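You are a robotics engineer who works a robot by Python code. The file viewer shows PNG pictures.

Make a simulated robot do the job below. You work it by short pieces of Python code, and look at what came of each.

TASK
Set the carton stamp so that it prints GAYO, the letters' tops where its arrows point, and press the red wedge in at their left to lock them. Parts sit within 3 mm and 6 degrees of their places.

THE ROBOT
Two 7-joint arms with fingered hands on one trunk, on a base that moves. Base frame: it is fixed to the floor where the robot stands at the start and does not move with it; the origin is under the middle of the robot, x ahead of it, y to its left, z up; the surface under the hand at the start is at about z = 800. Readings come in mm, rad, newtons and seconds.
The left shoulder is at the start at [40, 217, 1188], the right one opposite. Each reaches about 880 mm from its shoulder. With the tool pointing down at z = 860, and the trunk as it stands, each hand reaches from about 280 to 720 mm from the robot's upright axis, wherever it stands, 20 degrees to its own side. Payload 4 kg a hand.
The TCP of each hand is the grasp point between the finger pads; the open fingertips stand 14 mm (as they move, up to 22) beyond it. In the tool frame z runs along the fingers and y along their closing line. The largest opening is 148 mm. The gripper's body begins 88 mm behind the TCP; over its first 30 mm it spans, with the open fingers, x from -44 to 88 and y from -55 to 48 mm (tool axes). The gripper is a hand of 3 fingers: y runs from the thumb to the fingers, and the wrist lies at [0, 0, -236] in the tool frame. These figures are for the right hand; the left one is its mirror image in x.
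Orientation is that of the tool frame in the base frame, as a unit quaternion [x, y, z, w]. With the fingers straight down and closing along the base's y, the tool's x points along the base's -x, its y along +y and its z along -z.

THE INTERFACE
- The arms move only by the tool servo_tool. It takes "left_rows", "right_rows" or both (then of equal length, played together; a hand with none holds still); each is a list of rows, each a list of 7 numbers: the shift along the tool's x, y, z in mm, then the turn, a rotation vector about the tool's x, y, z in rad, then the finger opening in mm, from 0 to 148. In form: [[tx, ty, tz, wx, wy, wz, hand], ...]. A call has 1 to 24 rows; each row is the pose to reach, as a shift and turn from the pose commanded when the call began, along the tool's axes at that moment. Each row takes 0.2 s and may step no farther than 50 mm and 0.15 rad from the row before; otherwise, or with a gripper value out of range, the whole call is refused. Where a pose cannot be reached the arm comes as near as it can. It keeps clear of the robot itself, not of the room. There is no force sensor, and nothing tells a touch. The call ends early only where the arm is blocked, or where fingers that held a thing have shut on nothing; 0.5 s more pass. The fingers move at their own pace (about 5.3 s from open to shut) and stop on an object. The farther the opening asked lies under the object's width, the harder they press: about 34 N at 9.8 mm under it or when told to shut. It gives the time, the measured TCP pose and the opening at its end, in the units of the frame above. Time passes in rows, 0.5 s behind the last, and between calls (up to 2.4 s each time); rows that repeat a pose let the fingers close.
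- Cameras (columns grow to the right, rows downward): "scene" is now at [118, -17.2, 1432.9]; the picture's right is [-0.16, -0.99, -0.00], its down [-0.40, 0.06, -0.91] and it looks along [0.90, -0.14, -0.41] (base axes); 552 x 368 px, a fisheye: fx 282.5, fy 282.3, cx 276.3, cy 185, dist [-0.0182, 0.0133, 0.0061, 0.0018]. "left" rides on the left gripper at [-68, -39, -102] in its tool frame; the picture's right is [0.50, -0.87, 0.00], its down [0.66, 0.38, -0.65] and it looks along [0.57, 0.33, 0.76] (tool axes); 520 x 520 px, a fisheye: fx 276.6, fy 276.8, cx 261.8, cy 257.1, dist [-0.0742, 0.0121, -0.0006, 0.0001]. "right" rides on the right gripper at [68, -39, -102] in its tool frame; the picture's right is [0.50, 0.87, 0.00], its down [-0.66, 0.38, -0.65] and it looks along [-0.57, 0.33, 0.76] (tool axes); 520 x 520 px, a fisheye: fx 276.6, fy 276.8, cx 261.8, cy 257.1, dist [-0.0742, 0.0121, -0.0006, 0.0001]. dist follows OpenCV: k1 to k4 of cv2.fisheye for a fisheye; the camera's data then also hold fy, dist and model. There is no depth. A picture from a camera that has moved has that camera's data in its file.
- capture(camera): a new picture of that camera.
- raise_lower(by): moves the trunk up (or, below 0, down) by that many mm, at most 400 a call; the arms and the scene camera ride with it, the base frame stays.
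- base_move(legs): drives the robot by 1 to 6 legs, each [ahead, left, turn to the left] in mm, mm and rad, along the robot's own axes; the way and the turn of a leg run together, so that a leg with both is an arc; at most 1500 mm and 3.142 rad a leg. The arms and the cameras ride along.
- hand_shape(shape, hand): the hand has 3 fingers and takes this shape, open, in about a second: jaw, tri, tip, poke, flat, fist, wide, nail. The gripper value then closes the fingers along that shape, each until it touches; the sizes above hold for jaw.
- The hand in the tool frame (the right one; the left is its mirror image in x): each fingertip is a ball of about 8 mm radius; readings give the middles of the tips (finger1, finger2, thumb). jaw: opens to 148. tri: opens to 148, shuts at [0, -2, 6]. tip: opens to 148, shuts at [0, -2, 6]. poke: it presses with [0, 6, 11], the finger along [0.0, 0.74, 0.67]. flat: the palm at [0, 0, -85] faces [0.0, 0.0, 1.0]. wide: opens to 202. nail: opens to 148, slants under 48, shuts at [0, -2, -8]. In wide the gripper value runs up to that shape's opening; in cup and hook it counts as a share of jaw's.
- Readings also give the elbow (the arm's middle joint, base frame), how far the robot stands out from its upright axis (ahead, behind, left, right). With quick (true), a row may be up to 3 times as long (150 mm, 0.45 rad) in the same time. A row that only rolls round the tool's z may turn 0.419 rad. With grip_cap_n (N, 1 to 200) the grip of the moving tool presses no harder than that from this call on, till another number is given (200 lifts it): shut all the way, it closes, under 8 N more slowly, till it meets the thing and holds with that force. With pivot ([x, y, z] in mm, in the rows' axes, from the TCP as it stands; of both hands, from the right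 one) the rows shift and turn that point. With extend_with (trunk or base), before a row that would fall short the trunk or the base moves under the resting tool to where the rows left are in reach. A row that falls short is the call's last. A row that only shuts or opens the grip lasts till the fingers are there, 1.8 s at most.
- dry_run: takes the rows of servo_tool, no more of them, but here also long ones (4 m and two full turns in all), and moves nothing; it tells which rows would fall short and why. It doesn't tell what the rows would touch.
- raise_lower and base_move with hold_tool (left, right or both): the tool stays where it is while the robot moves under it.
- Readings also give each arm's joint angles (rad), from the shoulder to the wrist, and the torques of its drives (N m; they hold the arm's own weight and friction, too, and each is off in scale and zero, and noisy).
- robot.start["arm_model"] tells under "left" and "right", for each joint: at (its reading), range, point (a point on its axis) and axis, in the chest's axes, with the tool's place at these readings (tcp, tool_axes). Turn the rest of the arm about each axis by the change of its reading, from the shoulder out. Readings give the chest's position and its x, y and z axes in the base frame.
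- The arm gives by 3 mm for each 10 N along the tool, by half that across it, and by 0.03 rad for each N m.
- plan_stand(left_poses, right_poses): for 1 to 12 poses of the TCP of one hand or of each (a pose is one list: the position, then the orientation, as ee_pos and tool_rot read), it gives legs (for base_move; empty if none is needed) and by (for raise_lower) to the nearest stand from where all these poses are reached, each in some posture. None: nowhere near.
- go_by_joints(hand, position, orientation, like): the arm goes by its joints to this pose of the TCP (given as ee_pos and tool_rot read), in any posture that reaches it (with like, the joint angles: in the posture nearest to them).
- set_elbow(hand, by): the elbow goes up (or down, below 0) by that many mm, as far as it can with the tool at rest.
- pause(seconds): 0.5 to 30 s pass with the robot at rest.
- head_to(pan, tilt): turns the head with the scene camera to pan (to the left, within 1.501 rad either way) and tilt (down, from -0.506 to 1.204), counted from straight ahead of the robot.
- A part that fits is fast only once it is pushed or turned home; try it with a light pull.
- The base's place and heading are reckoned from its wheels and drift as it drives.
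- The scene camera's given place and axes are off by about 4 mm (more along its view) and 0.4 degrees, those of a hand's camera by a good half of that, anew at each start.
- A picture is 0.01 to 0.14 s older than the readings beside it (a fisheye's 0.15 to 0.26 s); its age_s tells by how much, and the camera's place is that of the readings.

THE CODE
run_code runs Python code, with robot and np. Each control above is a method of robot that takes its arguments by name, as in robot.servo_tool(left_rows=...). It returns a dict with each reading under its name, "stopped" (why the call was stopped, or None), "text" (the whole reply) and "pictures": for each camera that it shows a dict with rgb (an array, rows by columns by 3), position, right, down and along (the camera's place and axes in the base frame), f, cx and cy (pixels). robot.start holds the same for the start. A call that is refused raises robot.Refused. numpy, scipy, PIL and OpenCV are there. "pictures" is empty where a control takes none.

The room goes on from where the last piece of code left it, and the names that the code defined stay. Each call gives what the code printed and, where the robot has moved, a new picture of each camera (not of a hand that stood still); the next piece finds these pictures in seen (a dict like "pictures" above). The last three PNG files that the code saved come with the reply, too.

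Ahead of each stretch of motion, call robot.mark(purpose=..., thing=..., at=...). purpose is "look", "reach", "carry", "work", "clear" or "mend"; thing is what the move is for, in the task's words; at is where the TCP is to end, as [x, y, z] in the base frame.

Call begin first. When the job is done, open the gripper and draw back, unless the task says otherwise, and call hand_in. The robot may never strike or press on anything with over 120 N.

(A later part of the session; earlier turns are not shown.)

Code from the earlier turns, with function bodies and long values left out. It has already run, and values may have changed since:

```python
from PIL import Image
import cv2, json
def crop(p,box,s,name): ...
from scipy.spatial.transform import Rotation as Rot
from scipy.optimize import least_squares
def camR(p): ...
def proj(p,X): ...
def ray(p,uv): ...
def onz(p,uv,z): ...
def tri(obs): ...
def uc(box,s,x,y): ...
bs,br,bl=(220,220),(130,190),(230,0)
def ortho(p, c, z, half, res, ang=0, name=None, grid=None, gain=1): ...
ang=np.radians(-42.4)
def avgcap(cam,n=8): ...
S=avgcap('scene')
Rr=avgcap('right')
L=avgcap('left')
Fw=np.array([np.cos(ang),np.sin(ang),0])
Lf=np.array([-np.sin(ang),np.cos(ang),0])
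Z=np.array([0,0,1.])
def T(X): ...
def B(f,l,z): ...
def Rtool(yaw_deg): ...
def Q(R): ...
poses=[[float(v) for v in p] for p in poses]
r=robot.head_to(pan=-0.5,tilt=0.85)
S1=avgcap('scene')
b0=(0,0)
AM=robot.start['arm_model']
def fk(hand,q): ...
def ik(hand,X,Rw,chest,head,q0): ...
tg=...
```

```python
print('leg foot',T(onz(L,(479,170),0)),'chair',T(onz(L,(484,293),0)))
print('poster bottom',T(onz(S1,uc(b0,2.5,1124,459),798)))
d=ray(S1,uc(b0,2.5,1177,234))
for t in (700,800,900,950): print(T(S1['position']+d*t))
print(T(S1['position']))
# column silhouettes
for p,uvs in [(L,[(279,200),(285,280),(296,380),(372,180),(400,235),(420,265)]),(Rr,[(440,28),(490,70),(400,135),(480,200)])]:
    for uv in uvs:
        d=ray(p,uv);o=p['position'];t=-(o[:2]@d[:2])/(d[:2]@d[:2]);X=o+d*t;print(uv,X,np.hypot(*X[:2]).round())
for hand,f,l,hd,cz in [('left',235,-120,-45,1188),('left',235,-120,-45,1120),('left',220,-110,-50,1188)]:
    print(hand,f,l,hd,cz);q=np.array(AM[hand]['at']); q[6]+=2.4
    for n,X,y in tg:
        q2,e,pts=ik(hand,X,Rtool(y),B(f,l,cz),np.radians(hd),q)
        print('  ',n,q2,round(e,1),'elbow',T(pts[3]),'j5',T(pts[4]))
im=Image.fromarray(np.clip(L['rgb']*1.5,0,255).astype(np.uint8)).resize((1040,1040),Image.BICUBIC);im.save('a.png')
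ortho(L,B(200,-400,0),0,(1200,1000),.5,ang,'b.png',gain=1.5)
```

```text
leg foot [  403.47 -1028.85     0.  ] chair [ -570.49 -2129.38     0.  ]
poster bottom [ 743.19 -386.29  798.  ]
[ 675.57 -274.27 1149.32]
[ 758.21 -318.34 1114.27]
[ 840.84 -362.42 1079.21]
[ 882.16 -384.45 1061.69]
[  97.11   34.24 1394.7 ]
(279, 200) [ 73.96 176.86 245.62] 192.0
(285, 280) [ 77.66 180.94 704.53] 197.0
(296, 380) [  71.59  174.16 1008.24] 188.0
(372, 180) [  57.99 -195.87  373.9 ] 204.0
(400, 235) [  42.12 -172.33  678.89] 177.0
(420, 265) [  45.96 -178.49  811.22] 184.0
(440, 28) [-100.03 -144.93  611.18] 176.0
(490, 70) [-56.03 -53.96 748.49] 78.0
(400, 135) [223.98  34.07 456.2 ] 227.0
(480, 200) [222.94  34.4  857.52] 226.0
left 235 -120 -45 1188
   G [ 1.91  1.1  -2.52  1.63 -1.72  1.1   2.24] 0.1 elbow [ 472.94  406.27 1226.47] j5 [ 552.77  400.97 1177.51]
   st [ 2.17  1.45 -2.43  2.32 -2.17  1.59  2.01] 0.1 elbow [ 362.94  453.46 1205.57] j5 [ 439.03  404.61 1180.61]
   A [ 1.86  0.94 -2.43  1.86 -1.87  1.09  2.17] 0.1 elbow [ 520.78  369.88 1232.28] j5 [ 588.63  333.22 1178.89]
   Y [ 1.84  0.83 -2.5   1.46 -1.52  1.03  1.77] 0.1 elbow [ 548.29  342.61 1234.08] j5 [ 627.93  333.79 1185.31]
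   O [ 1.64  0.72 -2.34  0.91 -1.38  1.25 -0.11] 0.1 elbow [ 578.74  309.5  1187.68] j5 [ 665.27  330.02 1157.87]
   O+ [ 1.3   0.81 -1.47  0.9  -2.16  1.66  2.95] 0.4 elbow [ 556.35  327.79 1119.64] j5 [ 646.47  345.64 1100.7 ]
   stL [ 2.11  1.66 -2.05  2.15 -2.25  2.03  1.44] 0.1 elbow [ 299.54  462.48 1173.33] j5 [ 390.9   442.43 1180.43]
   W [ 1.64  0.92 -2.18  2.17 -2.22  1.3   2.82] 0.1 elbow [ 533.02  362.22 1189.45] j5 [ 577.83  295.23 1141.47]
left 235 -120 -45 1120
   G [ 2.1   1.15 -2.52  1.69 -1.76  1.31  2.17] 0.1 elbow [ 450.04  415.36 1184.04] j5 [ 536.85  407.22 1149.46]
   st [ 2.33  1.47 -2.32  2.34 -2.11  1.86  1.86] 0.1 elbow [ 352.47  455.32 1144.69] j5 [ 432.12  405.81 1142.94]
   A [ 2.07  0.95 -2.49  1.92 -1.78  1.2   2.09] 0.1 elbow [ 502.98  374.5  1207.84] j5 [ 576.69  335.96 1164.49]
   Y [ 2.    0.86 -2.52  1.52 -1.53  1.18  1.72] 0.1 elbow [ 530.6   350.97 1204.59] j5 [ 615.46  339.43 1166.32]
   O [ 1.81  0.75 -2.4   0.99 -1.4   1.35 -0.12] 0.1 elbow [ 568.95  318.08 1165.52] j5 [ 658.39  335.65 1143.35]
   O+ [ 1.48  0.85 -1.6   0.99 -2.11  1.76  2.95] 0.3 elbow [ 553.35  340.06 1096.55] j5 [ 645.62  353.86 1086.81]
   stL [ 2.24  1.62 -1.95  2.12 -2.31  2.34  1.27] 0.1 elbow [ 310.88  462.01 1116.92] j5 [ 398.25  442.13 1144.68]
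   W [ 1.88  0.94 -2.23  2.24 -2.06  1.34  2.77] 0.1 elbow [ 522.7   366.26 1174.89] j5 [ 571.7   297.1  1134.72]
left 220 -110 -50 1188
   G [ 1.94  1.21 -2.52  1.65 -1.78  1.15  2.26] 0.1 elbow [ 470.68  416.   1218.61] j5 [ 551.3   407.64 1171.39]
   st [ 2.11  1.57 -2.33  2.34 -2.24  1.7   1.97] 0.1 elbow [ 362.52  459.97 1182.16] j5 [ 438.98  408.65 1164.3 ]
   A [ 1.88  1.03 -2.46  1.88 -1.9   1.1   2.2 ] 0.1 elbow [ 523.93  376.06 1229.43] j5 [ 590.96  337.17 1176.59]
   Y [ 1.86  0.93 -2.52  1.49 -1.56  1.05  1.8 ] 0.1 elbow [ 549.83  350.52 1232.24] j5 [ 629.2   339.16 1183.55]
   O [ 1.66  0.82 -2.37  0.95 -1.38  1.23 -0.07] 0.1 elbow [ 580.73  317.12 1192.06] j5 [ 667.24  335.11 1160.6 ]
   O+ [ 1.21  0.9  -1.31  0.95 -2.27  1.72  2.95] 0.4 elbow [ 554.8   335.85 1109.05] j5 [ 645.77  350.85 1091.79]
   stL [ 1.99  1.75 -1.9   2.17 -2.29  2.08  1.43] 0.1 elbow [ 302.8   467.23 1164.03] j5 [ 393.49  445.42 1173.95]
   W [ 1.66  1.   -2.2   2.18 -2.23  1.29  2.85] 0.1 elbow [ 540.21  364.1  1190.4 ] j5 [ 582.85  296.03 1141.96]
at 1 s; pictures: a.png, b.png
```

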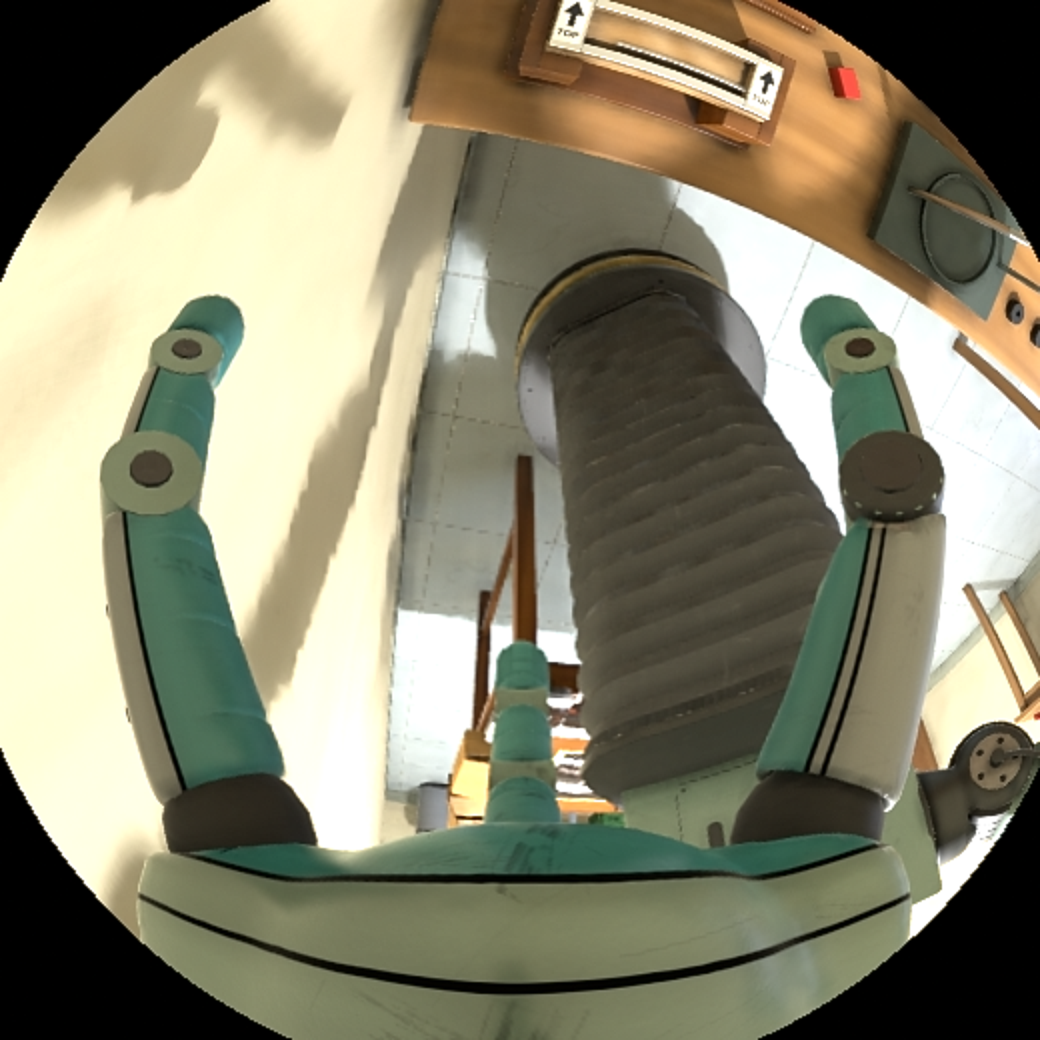

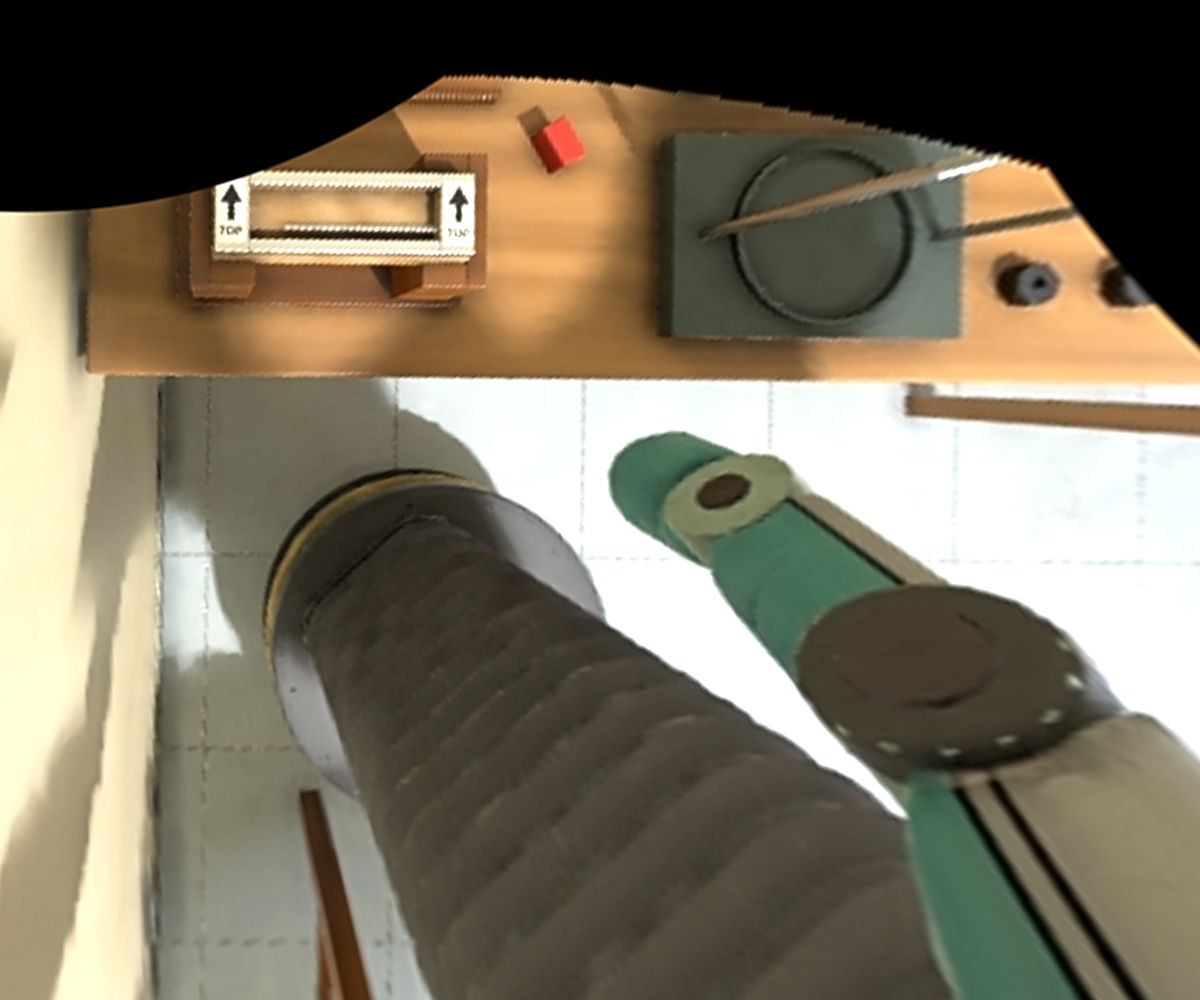

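```python
import time
def ik2(hand,X,Rw,chest,head,q0,w=0.02,marg=.1):
    Rc=Rot.from_euler('z',head).as_matrix();x=Rc.T@(np.asarray(X)-chest);Rt=Rc.T@Rw
    rg=np.array(AM[hand]['range']);q0=np.clip(q0,rg[:,0]+marg+.01,rg[:,1]-marg-.01)
    def res(q):
        p,R,pts=fk(hand,q);return np.r_[p-x,200*Rot.from_matrix(R@Rt.T).as_rotvec(),10*(q[2]-q0[2])]
    s=least_squares(res,q0,bounds=(rg[:,0]+marg,rg[:,1]-marg),max_nfev=40)
    pts=fk(hand,s.x)[2]@Rc.T+chest
    return s.x,np.linalg.norm(s.fun[:6]),pts
print('O',T(tri([(S,uc(bs,5,562,185)),(Rr,uc(br,5,268,618))])[0]))
t0=time.time()
for hd,f in [(-42,250),(-30,230),(-20,215),(-10,205),(0,205)]:
  for l in (-120,-40,40):
    for cz in (1100,1188,1300):
        out=[]
        for n,X,y in [tg[0],tg[4],tg[6]]:
            q=np.array([2,.6,-2.4,1.6,-1.6,1.2,2.2+np.radians(y)])
            q2,e,pts=ik2('left',X,Rtool(y),B(f,l,cz),np.radians(hd),q)
            out.append('%s e%3.0f el %3.0f j5 %3.0f q7 %.1f'%(n,e,T(pts[3])[1],T(pts[4])[1],q2[6]))
        print(hd,f,l,cz,' | '.join(out))
print(time.time()-t0)
print(robot.dry_run(left_rows=[[0,-200,50,0,0,-1.5,60]])['text'])
```

```text
O [830.84 322.34 828.44]
-42 250 -120 1100 G e  0 el 422 j5 412 q7 2.1 | O e  0 el 324 j5 339 q7 -0.1 | stL e  0 el 464 j5 443 q7 1.3
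-42 250 -120 1188 G e  0 el 414 j5 406 q7 2.3 | O e  0 el 311 j5 331 q7 -0.1 | stL e  0 el 465 j5 444 q7 1.5
-42 250 -120 1300 G e  0 el 387 j5 388 q7 2.3 | O e  0 el 267 j5 299 q7 -0.3 | stL e  0 el 464 j5 443 q7 1.7
-42 250 -40 1100 G e  0 el 478 j5 446 q7 2.4 | O e  0 el 380 j5 376 q7 0.1 | stL e  0 el 533 j5 486 q7 1.8
-42 250 -40 1188 G e  0 el 469 j5 441 q7 2.6 | O e  0 el 370 j5 369 q7 0.2 | stL e  0 el 537 j5 489 q7 1.9
-42 250 -40 1300 G e  0 el 442 j5 423 q7 2.6 | O e  0 el 336 j5 346 q7 0.1 | stL e  0 el 532 j5 486 q7 2.1
-42 250 40 1100 G e  0 el 514 j5 467 q7 2.7 | O e  0 el 422 j5 402 q7 0.3 | stL e  0 el 575 j5 509 q7 2.2
-42 250 40 1188 G e  0 el 506 j5 462 q7 2.8 | O e  0 el 412 j5 396 q7 0.4 | stL e 10 el 579 j5 513 q7 2.3
-42 250 40 1300 G e  0 el 487 j5 451 q7 2.9 | O e  0 el 383 j5 376 q7 0.3 | stL e  0 el 574 j5 508 q7 2.5
-30 230 -120 1100 G e  0 el 377 j5 381 q7 2.0 | O e  3 el 224 j5 268 q7 -0.6 | stL e  0 el 436 j5 424 q7 1.5
-30 230 -120 1188 G e  0 el 372 j5 377 q7 2.1 | O e 10 el 222 j5 266 q7 -0.5 | stL e  0 el 446 j5 431 q7 1.6
-30 230 -120 1300 G e  0 el 347 j5 361 q7 2.1 | O e 31 el 216 j5 260 q7 -0.4 | stL e  0 el 445 j5 431 q7 1.8
-30 230 -40 1100 G e  0 el 430 j5 414 q7 2.3 | O e  0 el 310 j5 328 q7 -0.2 | stL e  0 el 492 j5 458 q7 1.8
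-30 230 -40 1188 G e  0 el 426 j5 412 q7 2.4 | O e  0 el 291 j5 315 q7 -0.3 | stL e  0 el 503 j5 466 q7 2.0
-30 230 -40 1300 G e  0 el 404 j5 398 q7 2.4 | O e 17 el 257 j5 290 q7 -0.3 | stL e  0 el 504 j5 467 q7 2.1
-30 230 40 1100 G e  0 el 467 j5 436 q7 2.5 | O e  0 el 360 j5 361 q7 0.0 | stL e  0 el 524 j5 475 q7 2.1
-30 230 40 1188 G e  0 el 464 j5 435 q7 2.6 | O e  0 el 348 j5 353 q7 0.0 | stL e  0 el 537 j5 484 q7 2.3
-30 230 40 1300 G e  0 el 446 j5 424 q7 2.6 | O e  9 el 294 j5 317 q7 -0.2 | stL e  0 el 540 j5 487 q7 2.5
-20 215 -120 1100 G e  0 el 332 j5 349 q7 1.8 | O e 37 el 212 j5 255 q7 -0.5 | stL e  0 el 395 j5 396 q7 1.4
-20 215 -120 1188 G e  0 el 327 j5 346 q7 1.8 | O e 44 el 211 j5 254 q7 -0.4 | stL e  0 el 409 j5 406 q7 1.6
-20 215 -120 1300 G e  0 el 295 j5 325 q7 1.7 | O e 65 el 205 j5 249 q7 -0.3 | stL e  0 el 414 j5 409 q7 1.7
-20 215 -40 1100 G e  0 el 386 j5 384 q7 2.1 | O e 23 el 253 j5 287 q7 -0.4 | stL e  0 el 445 j5 427 q7 1.7
-20 215 -40 1188 G e  0 el 384 j5 383 q7 2.1 | O e 30 el 252 j5 286 q7 -0.4 | stL e  0 el 462 j5 438 q7 1.9
-20 215 -40 1300 G e  0 el 361 j5 369 q7 2.1 | O e 51 el 249 j5 283 q7 -0.2 | stL e  0 el 469 j5 444 q7 2.0
-20 215 40 1100 G e  0 el 425 j5 408 q7 2.3 | O e 15 el 291 j5 314 q7 -0.3 | stL e  0 el 475 j5 443 q7 1.9
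-20 215 40 1188 G e  0 el 426 j5 409 q7 2.4 | O e 22 el 290 j5 314 q7 -0.3 | stL e  0 el 493 j5 455 q7 2.1
-20 215 40 1300 G e  0 el 409 j5 399 q7 2.3 | O e 43 el 289 j5 314 q7 -0.1 | stL e  0 el 505 j5 464 q7 2.3
-10 205 -120 1100 G e  0 el 277 j5 311 q7 1.5 | O e 69 el 199 j5 242 q7 -0.5 | stL e  0 el 351 j5 365 q7 1.3
-10 205 -120 1188 G e  0 el 263 j5 302 q7 1.5 | O e 76 el 197 j5 242 q7 -0.4 | stL e  0 el 368 j5 377 q7 1.4
-10 205 -120 1300 G e 15 el 221 j5 272 q7 1.4 | O e 98 el 192 j5 236 q7 -0.3 | stL e  0 el 377 j5 384 q7 1.6
-10 205 -40 1100 G e  0 el 340 j5 353 q7 1.8 | O e 55 el 242 j5 276 q7 -0.4 | stL e  0 el 399 j5 394 q7 1.5
-10 205 -40 1188 G e  0 el 336 j5 351 q7 1.9 | O e 62 el 241 j5 276 q7 -0.3 | stL e  0 el 418 j5 409 q7 1.7
-10 205 -40 1300 G e  0 el 288 j5 320 q7 1.7 | O e 83 el 237 j5 273 q7 -0.2 | stL e  0 el 431 j5 419 q7 1.9
-10 205 40 1100 G e  0 el 384 j5 381 q7 2.0 | O e 48 el 310 j5 333 q7 -0.2 | stL e  0 el 427 j5 410 q7 1.7
-10 205 40 1188 G e  0 el 385 j5 382 q7 2.1 | O e 55 el 307 j5 331 q7 -0.1 | stL e  0 el 450 j5 427 q7 1.9
-10 205 40 1300 G e  0 el 358 j5 366 q7 2.0 | O e 75 el 298 j5 323 q7 -0.1 | stL e  0 el 469 j5 441 q7 2.1
0 205 -120 1100 G e 12 el 214 j5 264 q7 1.2 | O e 95 el 194 j5 240 q7 -0.4 | stL e  0 el 311 j5 336 q7 1.1
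0 205 -120 1188 G e 19 el 212 j5 263 q7 1.3 | O e103 el 190 j5 236 q7 -0.3 | stL e  0 el 329 j5 350 q7 1.3
0 205 -120 1300 G e 40 el 205 j5 257 q7 1.5 | O e125 el 180 j5 226 q7 -0.2 | stL e  0 el 340 j5 359 q7 1.4
0 205 -40 1100 G e  0 el 288 j5 317 q7 1.5 | O e 83 el 273 j5 304 q7 -0.2 | stL e  0 el 356 j5 365 q7 1.3
0 205 -40 1188 G e  3 el 277 j5 313 q7 1.5 | O e 91 el 268 j5 300 q7 -0.2 | stL e  0 el 379 j5 382 q7 1.5
0 205 -40 1300 G e 22 el 260 j5 301 q7 1.6 | O e111 el 256 j5 289 q7 -0.1 | stL e  0 el 396 j5 395 q7 1.7
0 205 40 1100 G e  0 el 358 j5 365 q7 1.9 | O e 82 el 353 j5 365 q7 -0.0 | stL e  0 el 384 j5 381 q7 1.5
0 205 40 1188 G e  1 el 356 j5 368 q7 1.9 | O e 89 el 347 j5 361 q7 0.0 | stL e  0 el 410 j5 400 q7 1.7
0 205 40 1300 G e 15 el 336 j5 356 q7 1.8 | O e108 el 333 j5 350 q7 0.0 | stL e  0 el 436 j5 419 q7 1.9
4.005889892578125
left hand would fall short: row 1 (row 1: joint 2 at its end (1 is at the shoulder); short by 26.0 mm and 0.192 rad; no clear posture reaches the last pose from here; it does with the base 100.0 mm ahead and 0.0 to the left; it does with the tool turned by [-0.192, -0.175, 0.0] rad about the base axes; with extend_with the robot looks for a place from which the rows are in reach)
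left fingertips at the last pose, as now bent (base frame): [[485.0, -123.0, 1089.0], [475.0, -265.0, 1089.0], [603.0, -203.0, 1089.0]]
at 1 s; pictures: scene
```

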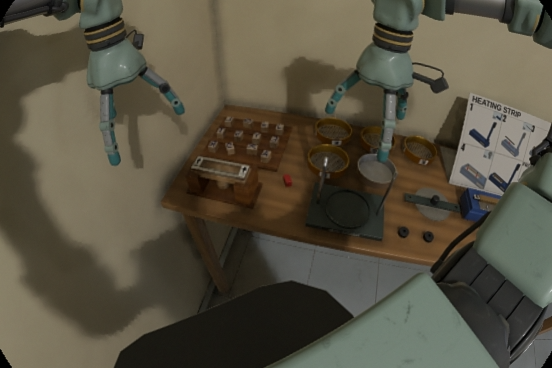

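```python
def overlay(p,box,s,lines,name,gain=1.5,pts=[]):
    im=Image.fromarray(np.clip(np.asarray(p['rgb'],float)*gain,0,255).astype(np.uint8)).crop(box)
    im=np.array(im.resize((int(im.width*s),int(im.height*s)),Image.BICUBIC))
    cv=lambda X:((proj(p,X)-np.array(box[:2])+.5)*s-.5)
    for ln in lines:
        a,b=np.asarray(ln[0],float),np.asarray(ln[1],float);col=ln[2] if len(ln)>2 else (0,255,0)
        uv=cv(a+(b-a)*np.linspace(0,1,20)[:,None])
        cv2.polylines(im,[(uv*16).astype(np.int32)],False,col,1,cv2.LINE_AA,4)
    for X in pts:
        cv2.circle(im,tuple((cv(X)*16).astype(int).tolist()),48,(255,0,0),-1,cv2.LINE_AA,4)
    if name: Image.fromarray(im).save(name)
    return im
ls=[]
for a,col in [(140,(0,255,0)),(170,(255,255,0)),(200,(255,0,0))]:
    for b in (130,-130): ls.append(((a,b,300),(a,b,1000),col))
    ls.append(((a,130,800),(a,-130,800),col))
overlay(Rr,(280,0,520,260),4,ls,'a.png',2.5);overlay(L,(240,110,460,420),3.3,ls,'b.png',2);
```

```text
at 1 s; pictures: a.png, b.png
```

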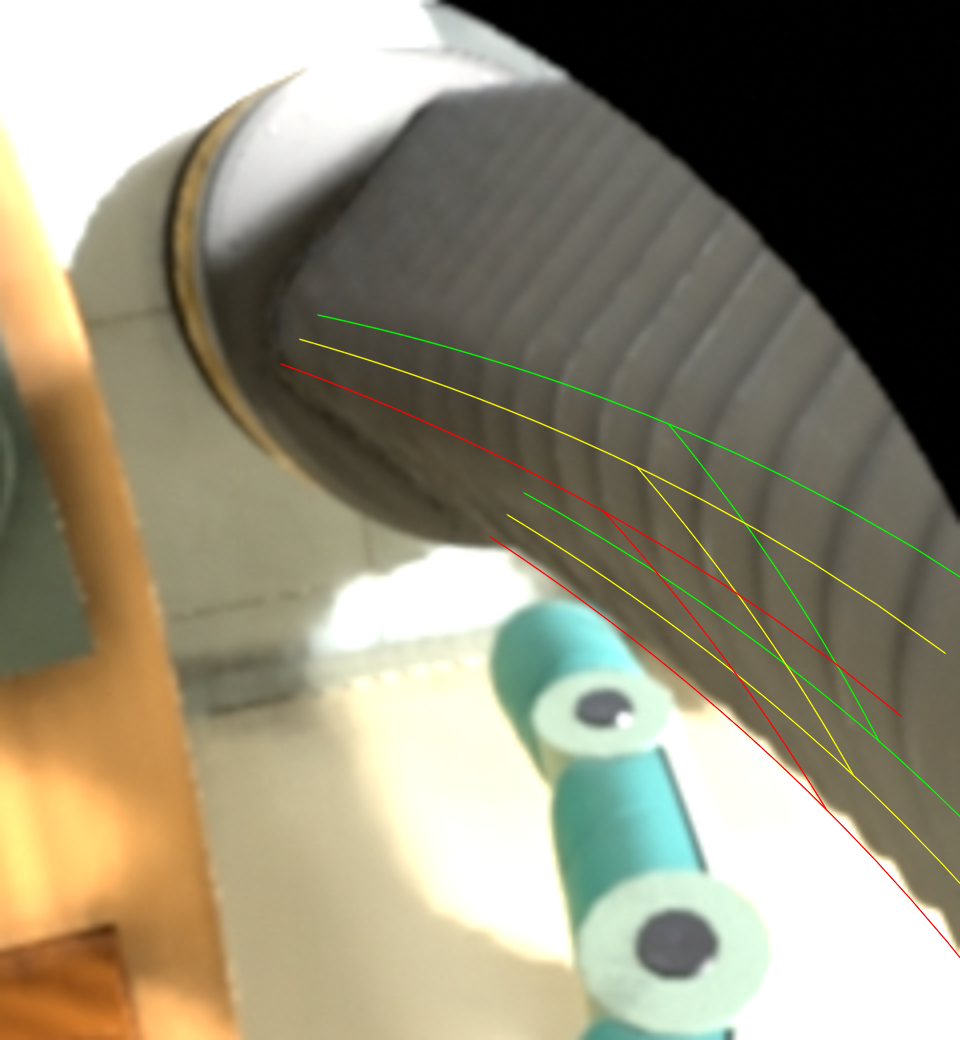

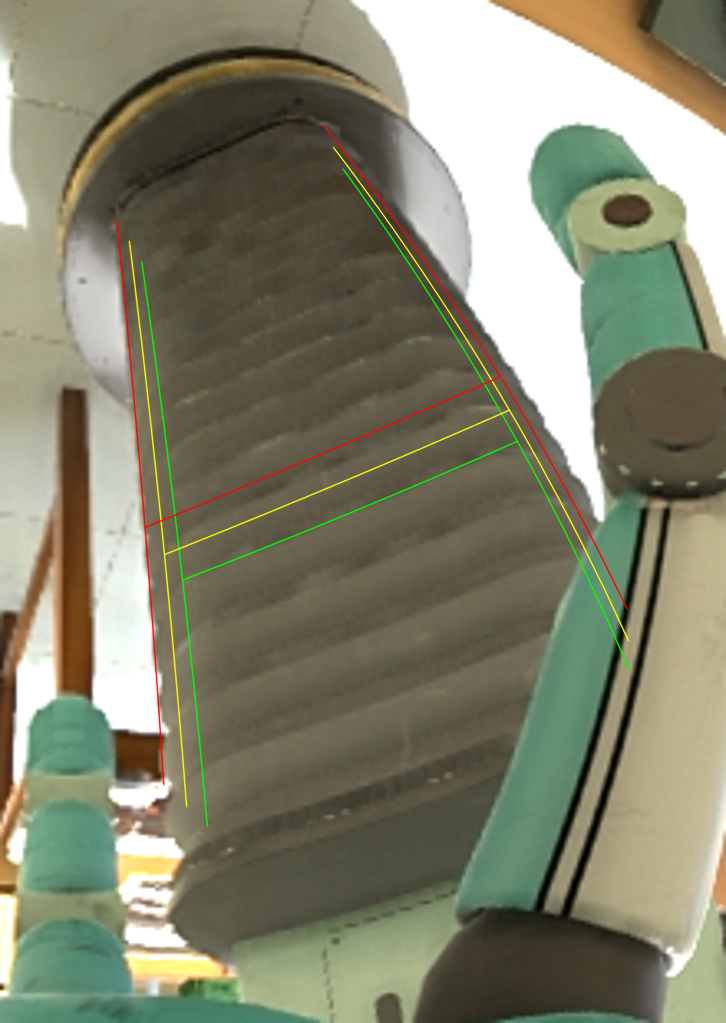

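```python
def ik3(X,Rw,chest,head,q0,sw,marg=.08):
    hand='left';Rc=Rot.from_euler('z',head).as_matrix();x=Rc.T@(np.asarray(X)-chest);Rt=Rc.T@Rw
    rg=np.array(AM[hand]['range']);q0=np.clip(q0,rg[:,0]+marg+.01,rg[:,1]-marg-.01)
    def swv(pts):
        u=pts[5]-pts[1];u/=np.linalg.norm(u);o=np.cross(Z,u);o/=np.linalg.norm(o);up=np.cross(u,o);e=pts[3]-pts[1];return np.arctan2(e@up,e@o)
    def res(q):
        p,R,pts=fk(hand,q);return np.r_[p-x,200*Rot.from_matrix(R@Rt.T).as_rotvec(),8*(swv(pts)-sw)]
    s=least_squares(res,q0,bounds=(rg[:,0]+marg,rg[:,1]-marg),max_nfev=40)
    pts=fk(hand,s.x)[2]
    return s.x,np.linalg.norm(s.fun[:6]),pts@Rc.T+chest,np.degrees(swv(pts))
for hd,f,l,cz in [(-50,215,-190,1150),(-60,203,-225,1150),(-70,198,-250,1150),(-85,200,-270,1150)]:
    print(hd,f,l,cz)
    for n,X,y in [tg[0],tg[1],tg[4],tg[5],tg[6],tg[7]]:
        for sw in (0,50):
            q=np.array([1.5,1.0,-1.9,1.6,-1.8,1.4,2.0+np.radians(y)])
            q2,e,pts,s=ik3(X,Rtool(y),B(f,l,cz),np.radians(hd),q,np.radians(sw))
            print('   %4s sw %3.0f e%3.0f'%(n,s,e),q2,'el',T(pts[3]).round(),'j5',T(pts[4])[1].round())
```

```text
-50 215 -190 1150
      G sw  -0 e  0 [ 0.89  1.36 -1.    1.46 -2.24  1.76  1.74] el [ 414.  359. 1099.] j5 371.0
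      G sw  26 e  0 [ 2.03  1.31 -2.49  1.45 -1.76  1.33  1.9 ] el [ 435.  352. 1179.] j5 366.0
     st sw  -0 e  0 [ 1.73  1.72 -1.76  2.17 -2.22  1.9   1.54] el [ 303.  388. 1140.] j5 364.0
     st sw  50 e  0 [-0.13  2.17 -0.53  2.17 -1.54  0.84  1.84] el [ 370.  323. 1339.] j5 319.0
      O sw   0 e  0 [ 1.36  0.88 -1.45  0.61 -2.15  1.74 -0.51] el [ 562.  250. 1102.] j5 292.0
      O sw  48 e  0 [ 1.66  0.8  -2.49  0.61 -1.19  1.4  -0.47] el [ 578.  234. 1151.] j5 277.0
     O+ sw   0 e  0 [ 1.36  0.88 -1.45  0.61 -2.15  1.74  2.64] el [ 562.  250. 1102.] j5 292.0
     O+ sw  48 e  0 [ 1.66  0.8  -2.49  0.61 -1.19  1.4   2.67] el [ 578.  234. 1151.] j5 277.0
    stL sw  -0 e  0 [ 1.23  1.81 -1.17  1.92 -2.12  1.98  1.18] el [ 276.  387. 1180.] j5 393.0
    stL sw  50 e  0 [ 0.06  2.24 -0.7   1.92 -1.26  1.02  1.29] el [ 329.  318. 1361.] j5 344.0
      W sw   0 e  0 [ 0.95  1.28 -1.18  2.16 -2.39  1.81  2.25] el [ 438.  345. 1083.] j5 288.0
      W sw  27 e  0 [ 2.    1.17 -2.49  2.15 -2.06  1.25  2.57] el [ 475.  328. 1196.] j5 276.0
-60 203 -225 1150
      G sw   7 e  0 [ 2.3   1.67 -2.49  1.38 -2.1   1.64  1.66] el [ 416.  320. 1121.] j5 345.0
      G sw  50 e  0 [-0.41  1.89 -0.42  1.38 -1.26  1.01  1.72] el [ 472.  287. 1234.] j5 320.0
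     st sw  -0 e  0 [ 1.62  2.01 -1.65  2.1  -2.21  1.89  1.36] el [ 284.  339. 1140.] j5 332.0
     st sw  50 e  0 [ 0.3   2.18 -1.06  2.1  -1.49  0.86  1.62] el [ 357.  285. 1335.] j5 294.0
      O sw  -0 e  0 [ 1.28  1.1  -1.34  0.53 -2.14  1.73 -0.64] el [ 574.  215. 1102.] j5 268.0
      O sw  48 e  0 [ 1.64  1.04 -2.49  0.53 -1.2   1.44 -0.61] el [ 588.  203. 1141.] j5 256.0
     O+ sw   0 e  0 [ 1.28  1.1  -1.34  0.53 -2.14  1.73  2.5 ] el [ 574.  215. 1102.] j5 268.0
     O+ sw  48 e  0 [ 1.64  1.04 -2.49  0.53 -1.2   1.44  2.53] el [ 588.  203. 1141.] j5 256.0
    stL sw  -0 e  0 [ 1.4   2.05 -1.35  1.81 -2.13  1.98  1.  ] el [ 273.  337. 1179.] j5 360.0
    stL sw  50 e  0 [ 0.37  2.26 -1.12  1.81 -1.23  1.06  1.09] el [ 331.  277. 1353.] j5 317.0
      W sw  10 e  0 [ 2.17  1.64 -2.49  2.17 -2.26  1.6   2.24] el [ 420.  319. 1126.] j5 272.0
      W sw  50 e  0 [-0.49  2.04 -0.3   2.17 -1.86  0.78  2.62] el [ 497.  258. 1275.] j5 230.0
-70 198 -250 1150
      G sw   0 e  0 [ 1.96  1.92 -2.02  1.31 -2.22  1.75  1.46] el [ 418.  280. 1100.] j5 318.0
      G sw  50 e  0 [ 0.4   1.87 -1.27  1.31 -1.23  1.04  1.56] el [ 476.  255. 1227.] j5 299.0
     st sw   0 e  0 [ 1.6   2.29 -1.62  2.02 -2.21  1.89  1.18] el [ 274.  289. 1141.] j5 300.0
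     st sw  50 e  0 [ 0.63  2.3  -1.48  2.02 -1.44  0.88  1.41] el [ 352.  246. 1330.] j5 269.0
      O sw   0 e  0 [ 1.05  1.31 -1.1   0.44 -2.13  1.73 -0.77] el [ 590.  182. 1102.] j5 245.0
      O sw  49 e  0 [ 1.62  1.27 -2.49  0.44 -1.18  1.48 -0.75] el [ 602.  173. 1132.] j5 235.0
     O+ sw  -0 e  0 [ 1.05  1.31 -1.1   0.44 -2.13  1.73  2.37] el [ 590.  182. 1102.] j5 245.0
     O+ sw  49 e  0 [ 1.62  1.27 -2.49  0.44 -1.18  1.48  2.39] el [ 602.  174. 1132.] j5 235.0
    stL sw   0 e  0 [ 1.45  2.28 -1.42  1.7  -2.15  1.99  0.82] el [ 279.  289. 1179.] j5 327.0
    stL sw  50 e  0 [ 0.62  2.35 -1.48  1.7  -1.21  1.11  0.91] el [ 339.  239. 1343.] j5 291.0
      W sw   0 e  0 [ 1.96  2.02 -2.13  2.17 -2.39  1.81  1.95] el [ 383.  284. 1083.] j5 250.0
      W sw  50 e  0 [ 0.21  1.99 -1.07  2.17 -1.86  0.78  2.47] el [ 479.  239. 1275.] j5 219.0
-85 200 -270 1150
      G sw   0 e  0 [ 1.78  2.24 -1.81  1.17 -2.2   1.75  1.25] el [ 436.  225. 1101.] j5 279.0
      G sw  50 e  0 [ 1.08  2.1  -2.    1.17 -1.2   1.1   1.33] el [ 489.  209. 1214.] j5 267.0
     st sw  66 e  1 [ 0.67  2.49 -1.96  1.88 -0.99  0.68  0.96] el [ 408.  169. 1356.] j5 216.0
     st sw  67 e  0 [ 0.66  2.49 -1.96  1.89 -0.97  0.67  0.95] el [ 409.  168. 1357.] j5 216.0
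      O sw  -7 e  2 [ 2.58  1.74 -2.49  0.31 -2.24  1.75 -0.97] el [ 618.  136. 1100.] j5 211.0
      O sw  58 e  3 [ 1.45  1.61 -2.49  0.36 -1.01  1.49 -0.93] el [ 623.  135. 1126.] j5 205.0
     O+ sw  -7 e  2 [ 2.58  1.74 -2.49  0.31 -2.24  1.75  2.17] el [ 618.  136. 1100.] j5 211.0
     O+ sw  58 e  3 [ 1.45  1.61 -2.49  0.36 -1.01  1.49  2.21] el [ 623.  135. 1126.] j5 205.0
    stL sw  67 e  1 [ 0.67  2.49 -1.98  1.51 -0.8   1.02  0.48] el [ 407.  169. 1355.] j5 241.0
    stL sw  68 e  0 [ 0.66  2.49 -1.98  1.51 -0.78  1.01  0.48] el [ 409.  168. 1357.] j5 240.0
      W sw  -0 e  0 [ 1.78  2.46 -1.9   2.14 -2.39  1.81  1.72] el [ 354.  227. 1084.] j5 214.0
      W sw  50 e  0 [ 0.89  2.25 -1.84  2.14 -1.83  0.78  2.22] el [ 456.  202. 1274.] j5 197.0
at 1 s; pictures: none, as the robot has not moved
```

```python
th=np.radians(-62);d=B(198,-195,0)-np.array([-0.9,-1.4,0])
v=Rot.from_euler('z',-th/2).apply(d)*(th/2)/np.sin(th/2)
endp=B(198,-195,0)+Rot.from_euler('z',th).apply([523,2,1144])
print(v,endp)
robot.mark(purpose='reach',thing='letter G',at=[float(x) for x in endp])
r=robot.base_move(legs=[[float(v[0]),float(v[1]),float(th)]])
print(r['text']);print(T([*r['robot x, y, heading'][:2],0]))
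```

```text
[ 163.46 -240.17    0.  ] [ 262.02 -738.35 1144.  ]
time_s: 4.6
left_ee_pos: [259.2, -736.8, 1145.0]
left_tool_rot: [0.519, 0.855, 0.0, -0.001]
left_finger_gap: 148.0
left_shape: jaw
left_fingertips: [[-70.7, 40.8, 5.9], [71.2, 41.2, 5.6], [0.5, -83.0, 6.2]]
left_joint angles: [2.271, 0.052, -2.161, 1.264, -1.23, 1.656, -1.159]
left_joint torques: [15.72, 1.6, 4.34, -4.42, -0.01, -0.04, 0.13]
left_elbow: [357.8, -472.4, 1410.9]
right_ee_pos: [-151.5, -769.5, 1115.3]
right_tool_rot: [0.52, 0.854, 0.0, 0.0]
right_finger_gap: 147.7
right_shape: jaw
right_fingertips: [[71.3, 41.6, 5.3], [-71.6, 41.0, 5.3], [-0.1, -82.1, 5.8]]
right_joint angles: [-0.211, 2.192, 0.328, 2.059, -1.478, 1.611, 1.688]
right_joint torques: [7.58, 9.7, 4.68, -3.05, -0.19, -0.03, -0.09]
right_elbow: [-384.2, -609.7, 1396.7]
trunk travel left (down, up): [-359.0, 147.0]
robot x, y, heading: [15.0, -276.7, -1.095]
stands out: [616.0, 276.0, 287.0, 590.0]
chest position: [18.6, -279.9, 1187.7]
chest axes: [[0.4603, -0.8878, -0.003], [0.8878, 0.4603, 0.0005], [0.001, -0.0029, 1.0]]
head pan, tilt: [-0.499, 0.85]
[ 197.66 -194.22    0.  ]
at 5 s; pictures: scene, right, left
```

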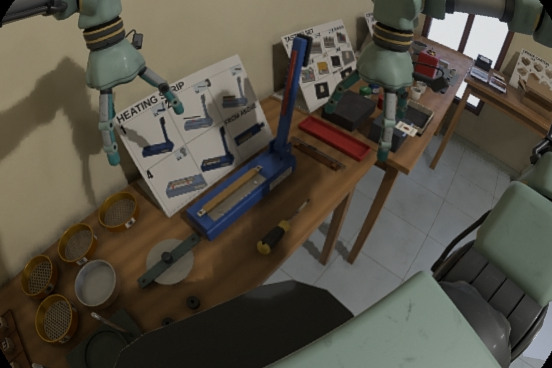

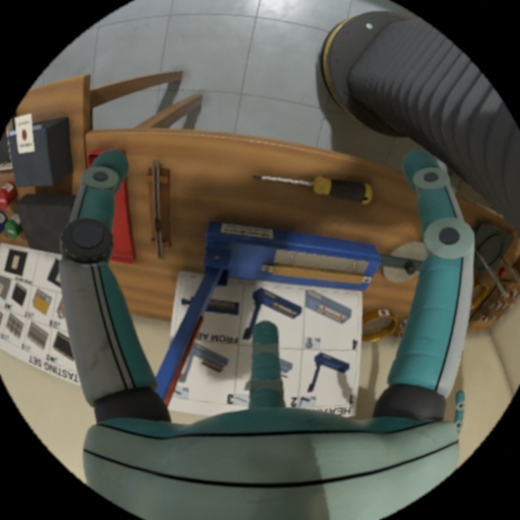

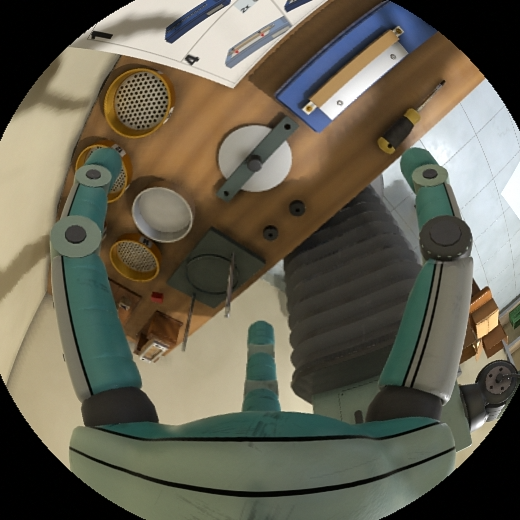

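```python
from scipy.interpolate import PchipInterpolator
ST={'r':r}
def meas(r=None):
    r=r or ST['r']; return np.array(r['left_ee_pos'],float),Rot.from_quat(r['left_tool_rot']).as_matrix()
def yaw_of(R): return np.degrees(np.arctan2(R[1,0],R[0,0])-ang)
p_,R_=meas(); y0=yaw_of(R_); y0=y0-360 if y0>90 else y0
ST['cmd']=np.r_[T(p_),y0,148.]   # F, left, z, yaw, opening
ST['p'],ST['R']=p_,R_
VIEWS=[]
def look(name,n=6):
    p=avgcap('left',n);p['ee'],p['Rt']=meas();p['tips']=np.array(ST['r']['left_fingertips']);p['name']=name;p['cmd']=ST['cmd'].copy();VIEWS.append(p);return p
def path(wps,step=40,rstep=.14,hold=0,nmin=1):
    W=np.array([ST['cmd']]+[list(w) for w in wps],float)
    seg=np.maximum(np.maximum(np.linalg.norm(np.diff(W[:,:3],axis=0),axis=1)/step,np.abs(np.radians(np.diff(W[:,3])))/rstep),1e-3)
    s=np.r_[0,np.cumsum(seg)];f=PchipInterpolator(s,W);D=f(np.linspace(0,s[-1],400))
    ds=np.maximum(np.maximum(np.linalg.norm(np.diff(D[:,:3],axis=0),axis=1)/step,np.abs(np.radians(np.diff(D[:,3])))/rstep),1e-6)
    c=np.r_[0,np.cumsum(ds)];n=max(nmin,int(np.ceil(c[-1]-1e-6)))
    P=np.array([[np.interp(t,c,D[:,k]) for k in range(5)] for t in np.linspace(0,c[-1],n+1)[1:]])
    return np.vstack([P]+[P[-1:]]*hold)
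def torows(P):
    return [[float(v) for v in np.r_[ST['R'].T@(B(*w[:3])-ST['p']),Rot.from_matrix(ST['R'].T@Rtool(w[3])).as_rotvec(),np.clip(w[4],0,148)]] for w in P]
def report(r=None):
    r=r or ST['r'];p,R=meas(r)
    print('t',r['time_s'],'stopped',r['stopped'],'| cmd',ST['cmd'],'| meas',T(p),'yaw %.2f'%yaw_of(R),'tilt',np.degrees(T(R[:,2])[:2]))
    print(' gap',r['left_finger_gap'],'tips',np.array(r['left_fingertips']).tolist())
    print(' q',np.array(r['left_joint angles']),'tau',np.array(r['left_joint torques']),'elbow',T(r['left_elbow']),'chest',T(r['chest position']))
def run(P,**kw):
    r=robot.servo_tool(left_rows=torows(P),**kw);ST['r']=r
    if r['stopped']:
        print(r['text']);p,R=meas(r);ST['p'],ST['R']=p,R;ST['cmd']=np.r_[T(p),yaw_of(R),P[-1][4]]
    else:
        ST['cmd']=np.array(P[-1],float);ST['p']=B(*P[-1][:3]);ST['R']=Rtool(P[-1][3])
    report(r);return r
def mark(purpose,thing,w): robot.mark(purpose=purpose,thing=thing,at=[float(v) for v in B(*w[:3])])
V0=look('afterbase')
print(ST['cmd'])
P=path([(660,20,1085,-70,100),(635,220,1020,0,70)],step=45,rstep=.149)
print(len(P));print(robot.dry_run(left_rows=torows(P))['text'])
```

```text
[ 688.23 -369.31 1145.   -200.12  148.  ]
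24
left hand would fall short: row 22, 23, 24 (row 22: joint 7 at its end (1 is at the shoulder); short by 8.0 mm and 1.745 rad; another posture of the arm reaches the last pose; with extend_with the robot looks for a place from which the rows are in reach)
left fingertips at the last pose, as now bent (base frame): [[538.0, -249.0, 1014.0], [643.0, -345.0, 1014.0], [673.0, -206.0, 1014.0]]
at 5 s; pictures: scene
```

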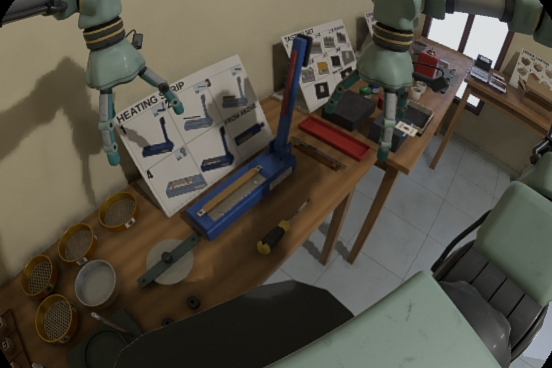

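```python
def torows(P):
    rows=[];prev=np.zeros(3)
    for w in P:
        rv=Rot.from_matrix(ST['R'].T@Rtool(w[3])).as_rotvec();a=np.linalg.norm(rv)
        if a>1e-6:
            alt=rv*(a-2*np.pi)/a
            if np.linalg.norm(alt-prev)<np.linalg.norm(rv-prev): rv=alt
        prev=rv
        rows.append([float(v) for v in np.r_[ST['R'].T@(B(*w[:3])-ST['p']),rv,np.clip(w[4],0,148)]])
    return rows
print(robot.dry_run(left_rows=torows(P))['text'])
seq=np.vstack([P[5::6],[(690,335,940,30,60),(690,335,830,30,60),(690,335,950,30,60),(552,260,950,0,60),(552,260,900,0,60),(552,260,950,0,60),(683,215,950,0,60),(683,215,830,0,60),(552,280,950,0,60),(830,320,950,-80,60),(830,320,830,-80,60),(830,320,950,-80,60),(552,330,950,0,60),(552,345,900,0,60),(615,131,950,15,60),(615,131,820,15,60),(552,345,950,0,60)]])
print(robot.dry_run(left_rows=torows(seq))['text'])
```

```text
every row is in reach
left fingertips at the last pose, as now bent (base frame): [[538.0, -249.0, 1014.0], [643.0, -345.0, 1014.0], [673.0, -206.0, 1014.0]]
every row is in reach
left fingertips at the last pose, as now bent (base frame): [[561.0, -101.0, 944.0], [666.0, -196.0, 944.0], [697.0, -58.0, 944.0]]
at 5 s; pictures: scene
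```

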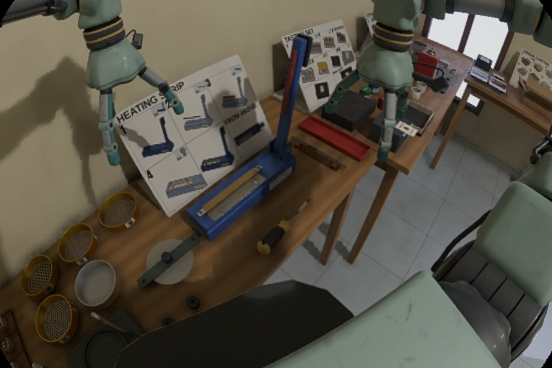

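```python
mark('reach','letter G',P[-1])
run(P)
V1=look('v1')
crop(V1,(0,0,520,520),2,'a.png')
```

```text
t 10.8 stopped None | cmd [ 635.  220. 1020.    0.   70.] | meas [ 636.51  218.84 1021.3 ] yaw -0.16 tilt [0.13 0.3 ]
 gap 69.6 tips [[-37.3, 21.2, 4.9], [36.7, 20.6, 5.5], [0.2, -42.8, 5.9]]
 q [ 2.15  1.76 -1.8   2.03 -2.5   2.5   1.22] tau [ 2.09 -9.58  6.74  0.58 -0.13 -0.01  0.08] elbow [ 405.3  349.1 1160.5] chest [ 201.56 -192.41 1185.7 ]
at 11 s; pictures: scene, left, a.png
```

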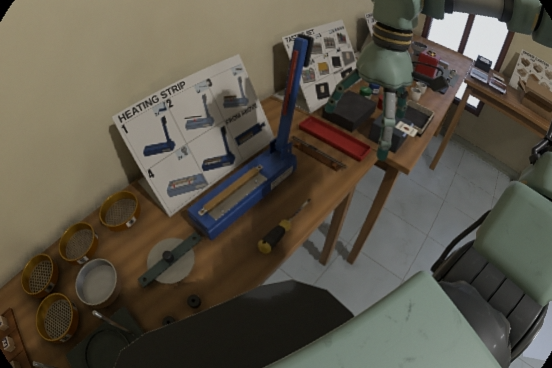

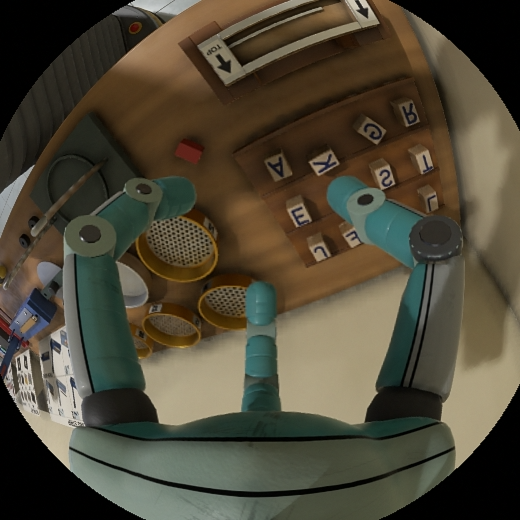

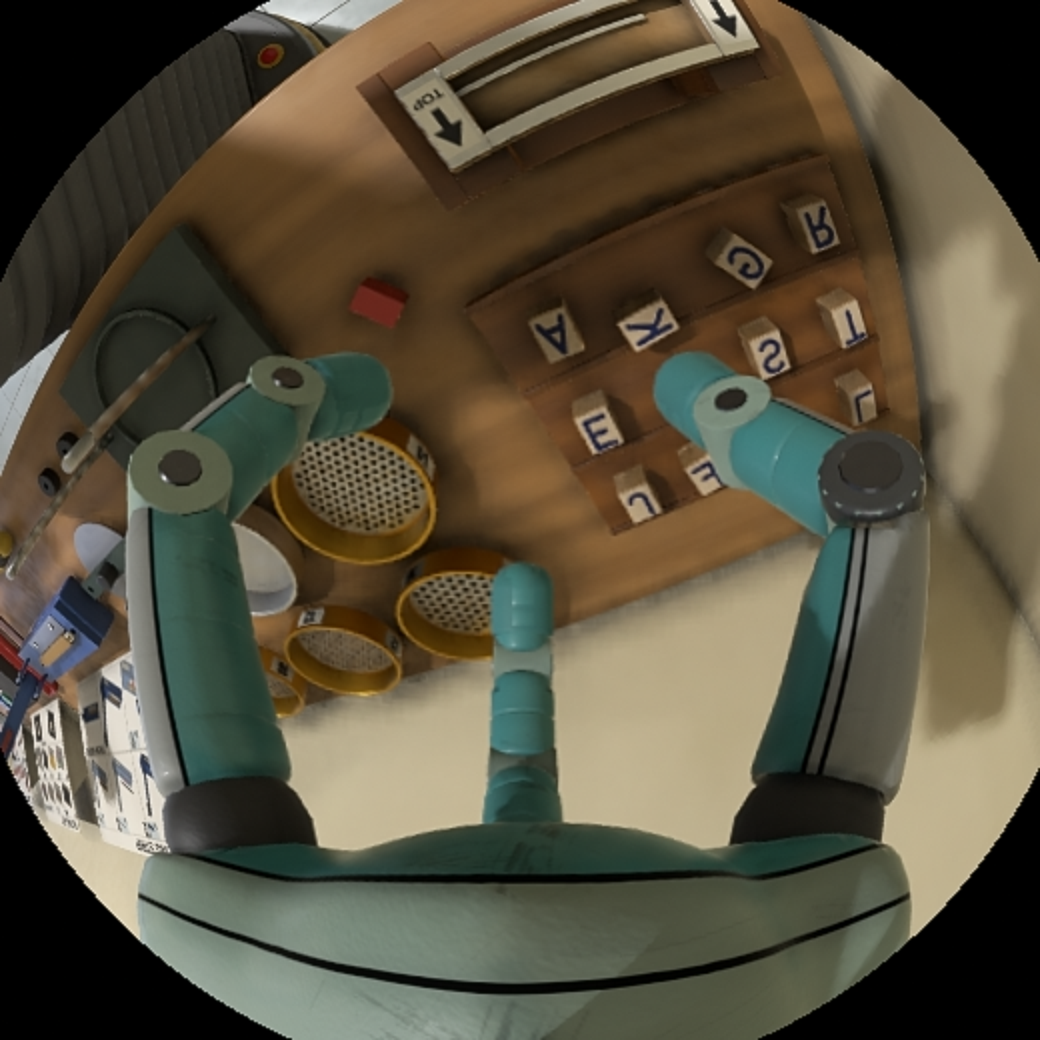

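```python
def orthoT(p,f,l,z,half,res,name=None,gain=1.4,tick=10):
    if np.isscalar(half): half=(half,half)
    im=ortho(p,B(f,l,0),z,half,res,ang,gain=gain).copy()
    for v in np.arange(np.ceil((l-half[0])/tick)*tick,l+half[0],tick):
        x=int(round((l+half[0]-v)*res-.5));cv2.line(im,(x,0),(x,8),(0,255,0),1);cv2.putText(im,'%d'%v,(x-12,20),0,.38,(0,255,0),1)
    for v in np.arange(np.ceil((f-half[1])/tick)*tick,f+half[1],tick):
        y=int(round((f+half[1]-v)*res-.5));cv2.line(im,(0,y),(8,y),(0,255,0),1);cv2.putText(im,'%d'%v,(10,y+4),0,.38,(0,255,0),1)
    if name: Image.fromarray(im).save(name)
    return im
orthoT(V1,552,296,890,(100,45),6,'a.png')
orthoT(V1,750,300,829,(130,120),4.5,'b.png')
orthoT(V1,615,131,817,(40,40),10,'c.png');
```

```text
at 11 s; pictures: a.png, b.png, c.png
```

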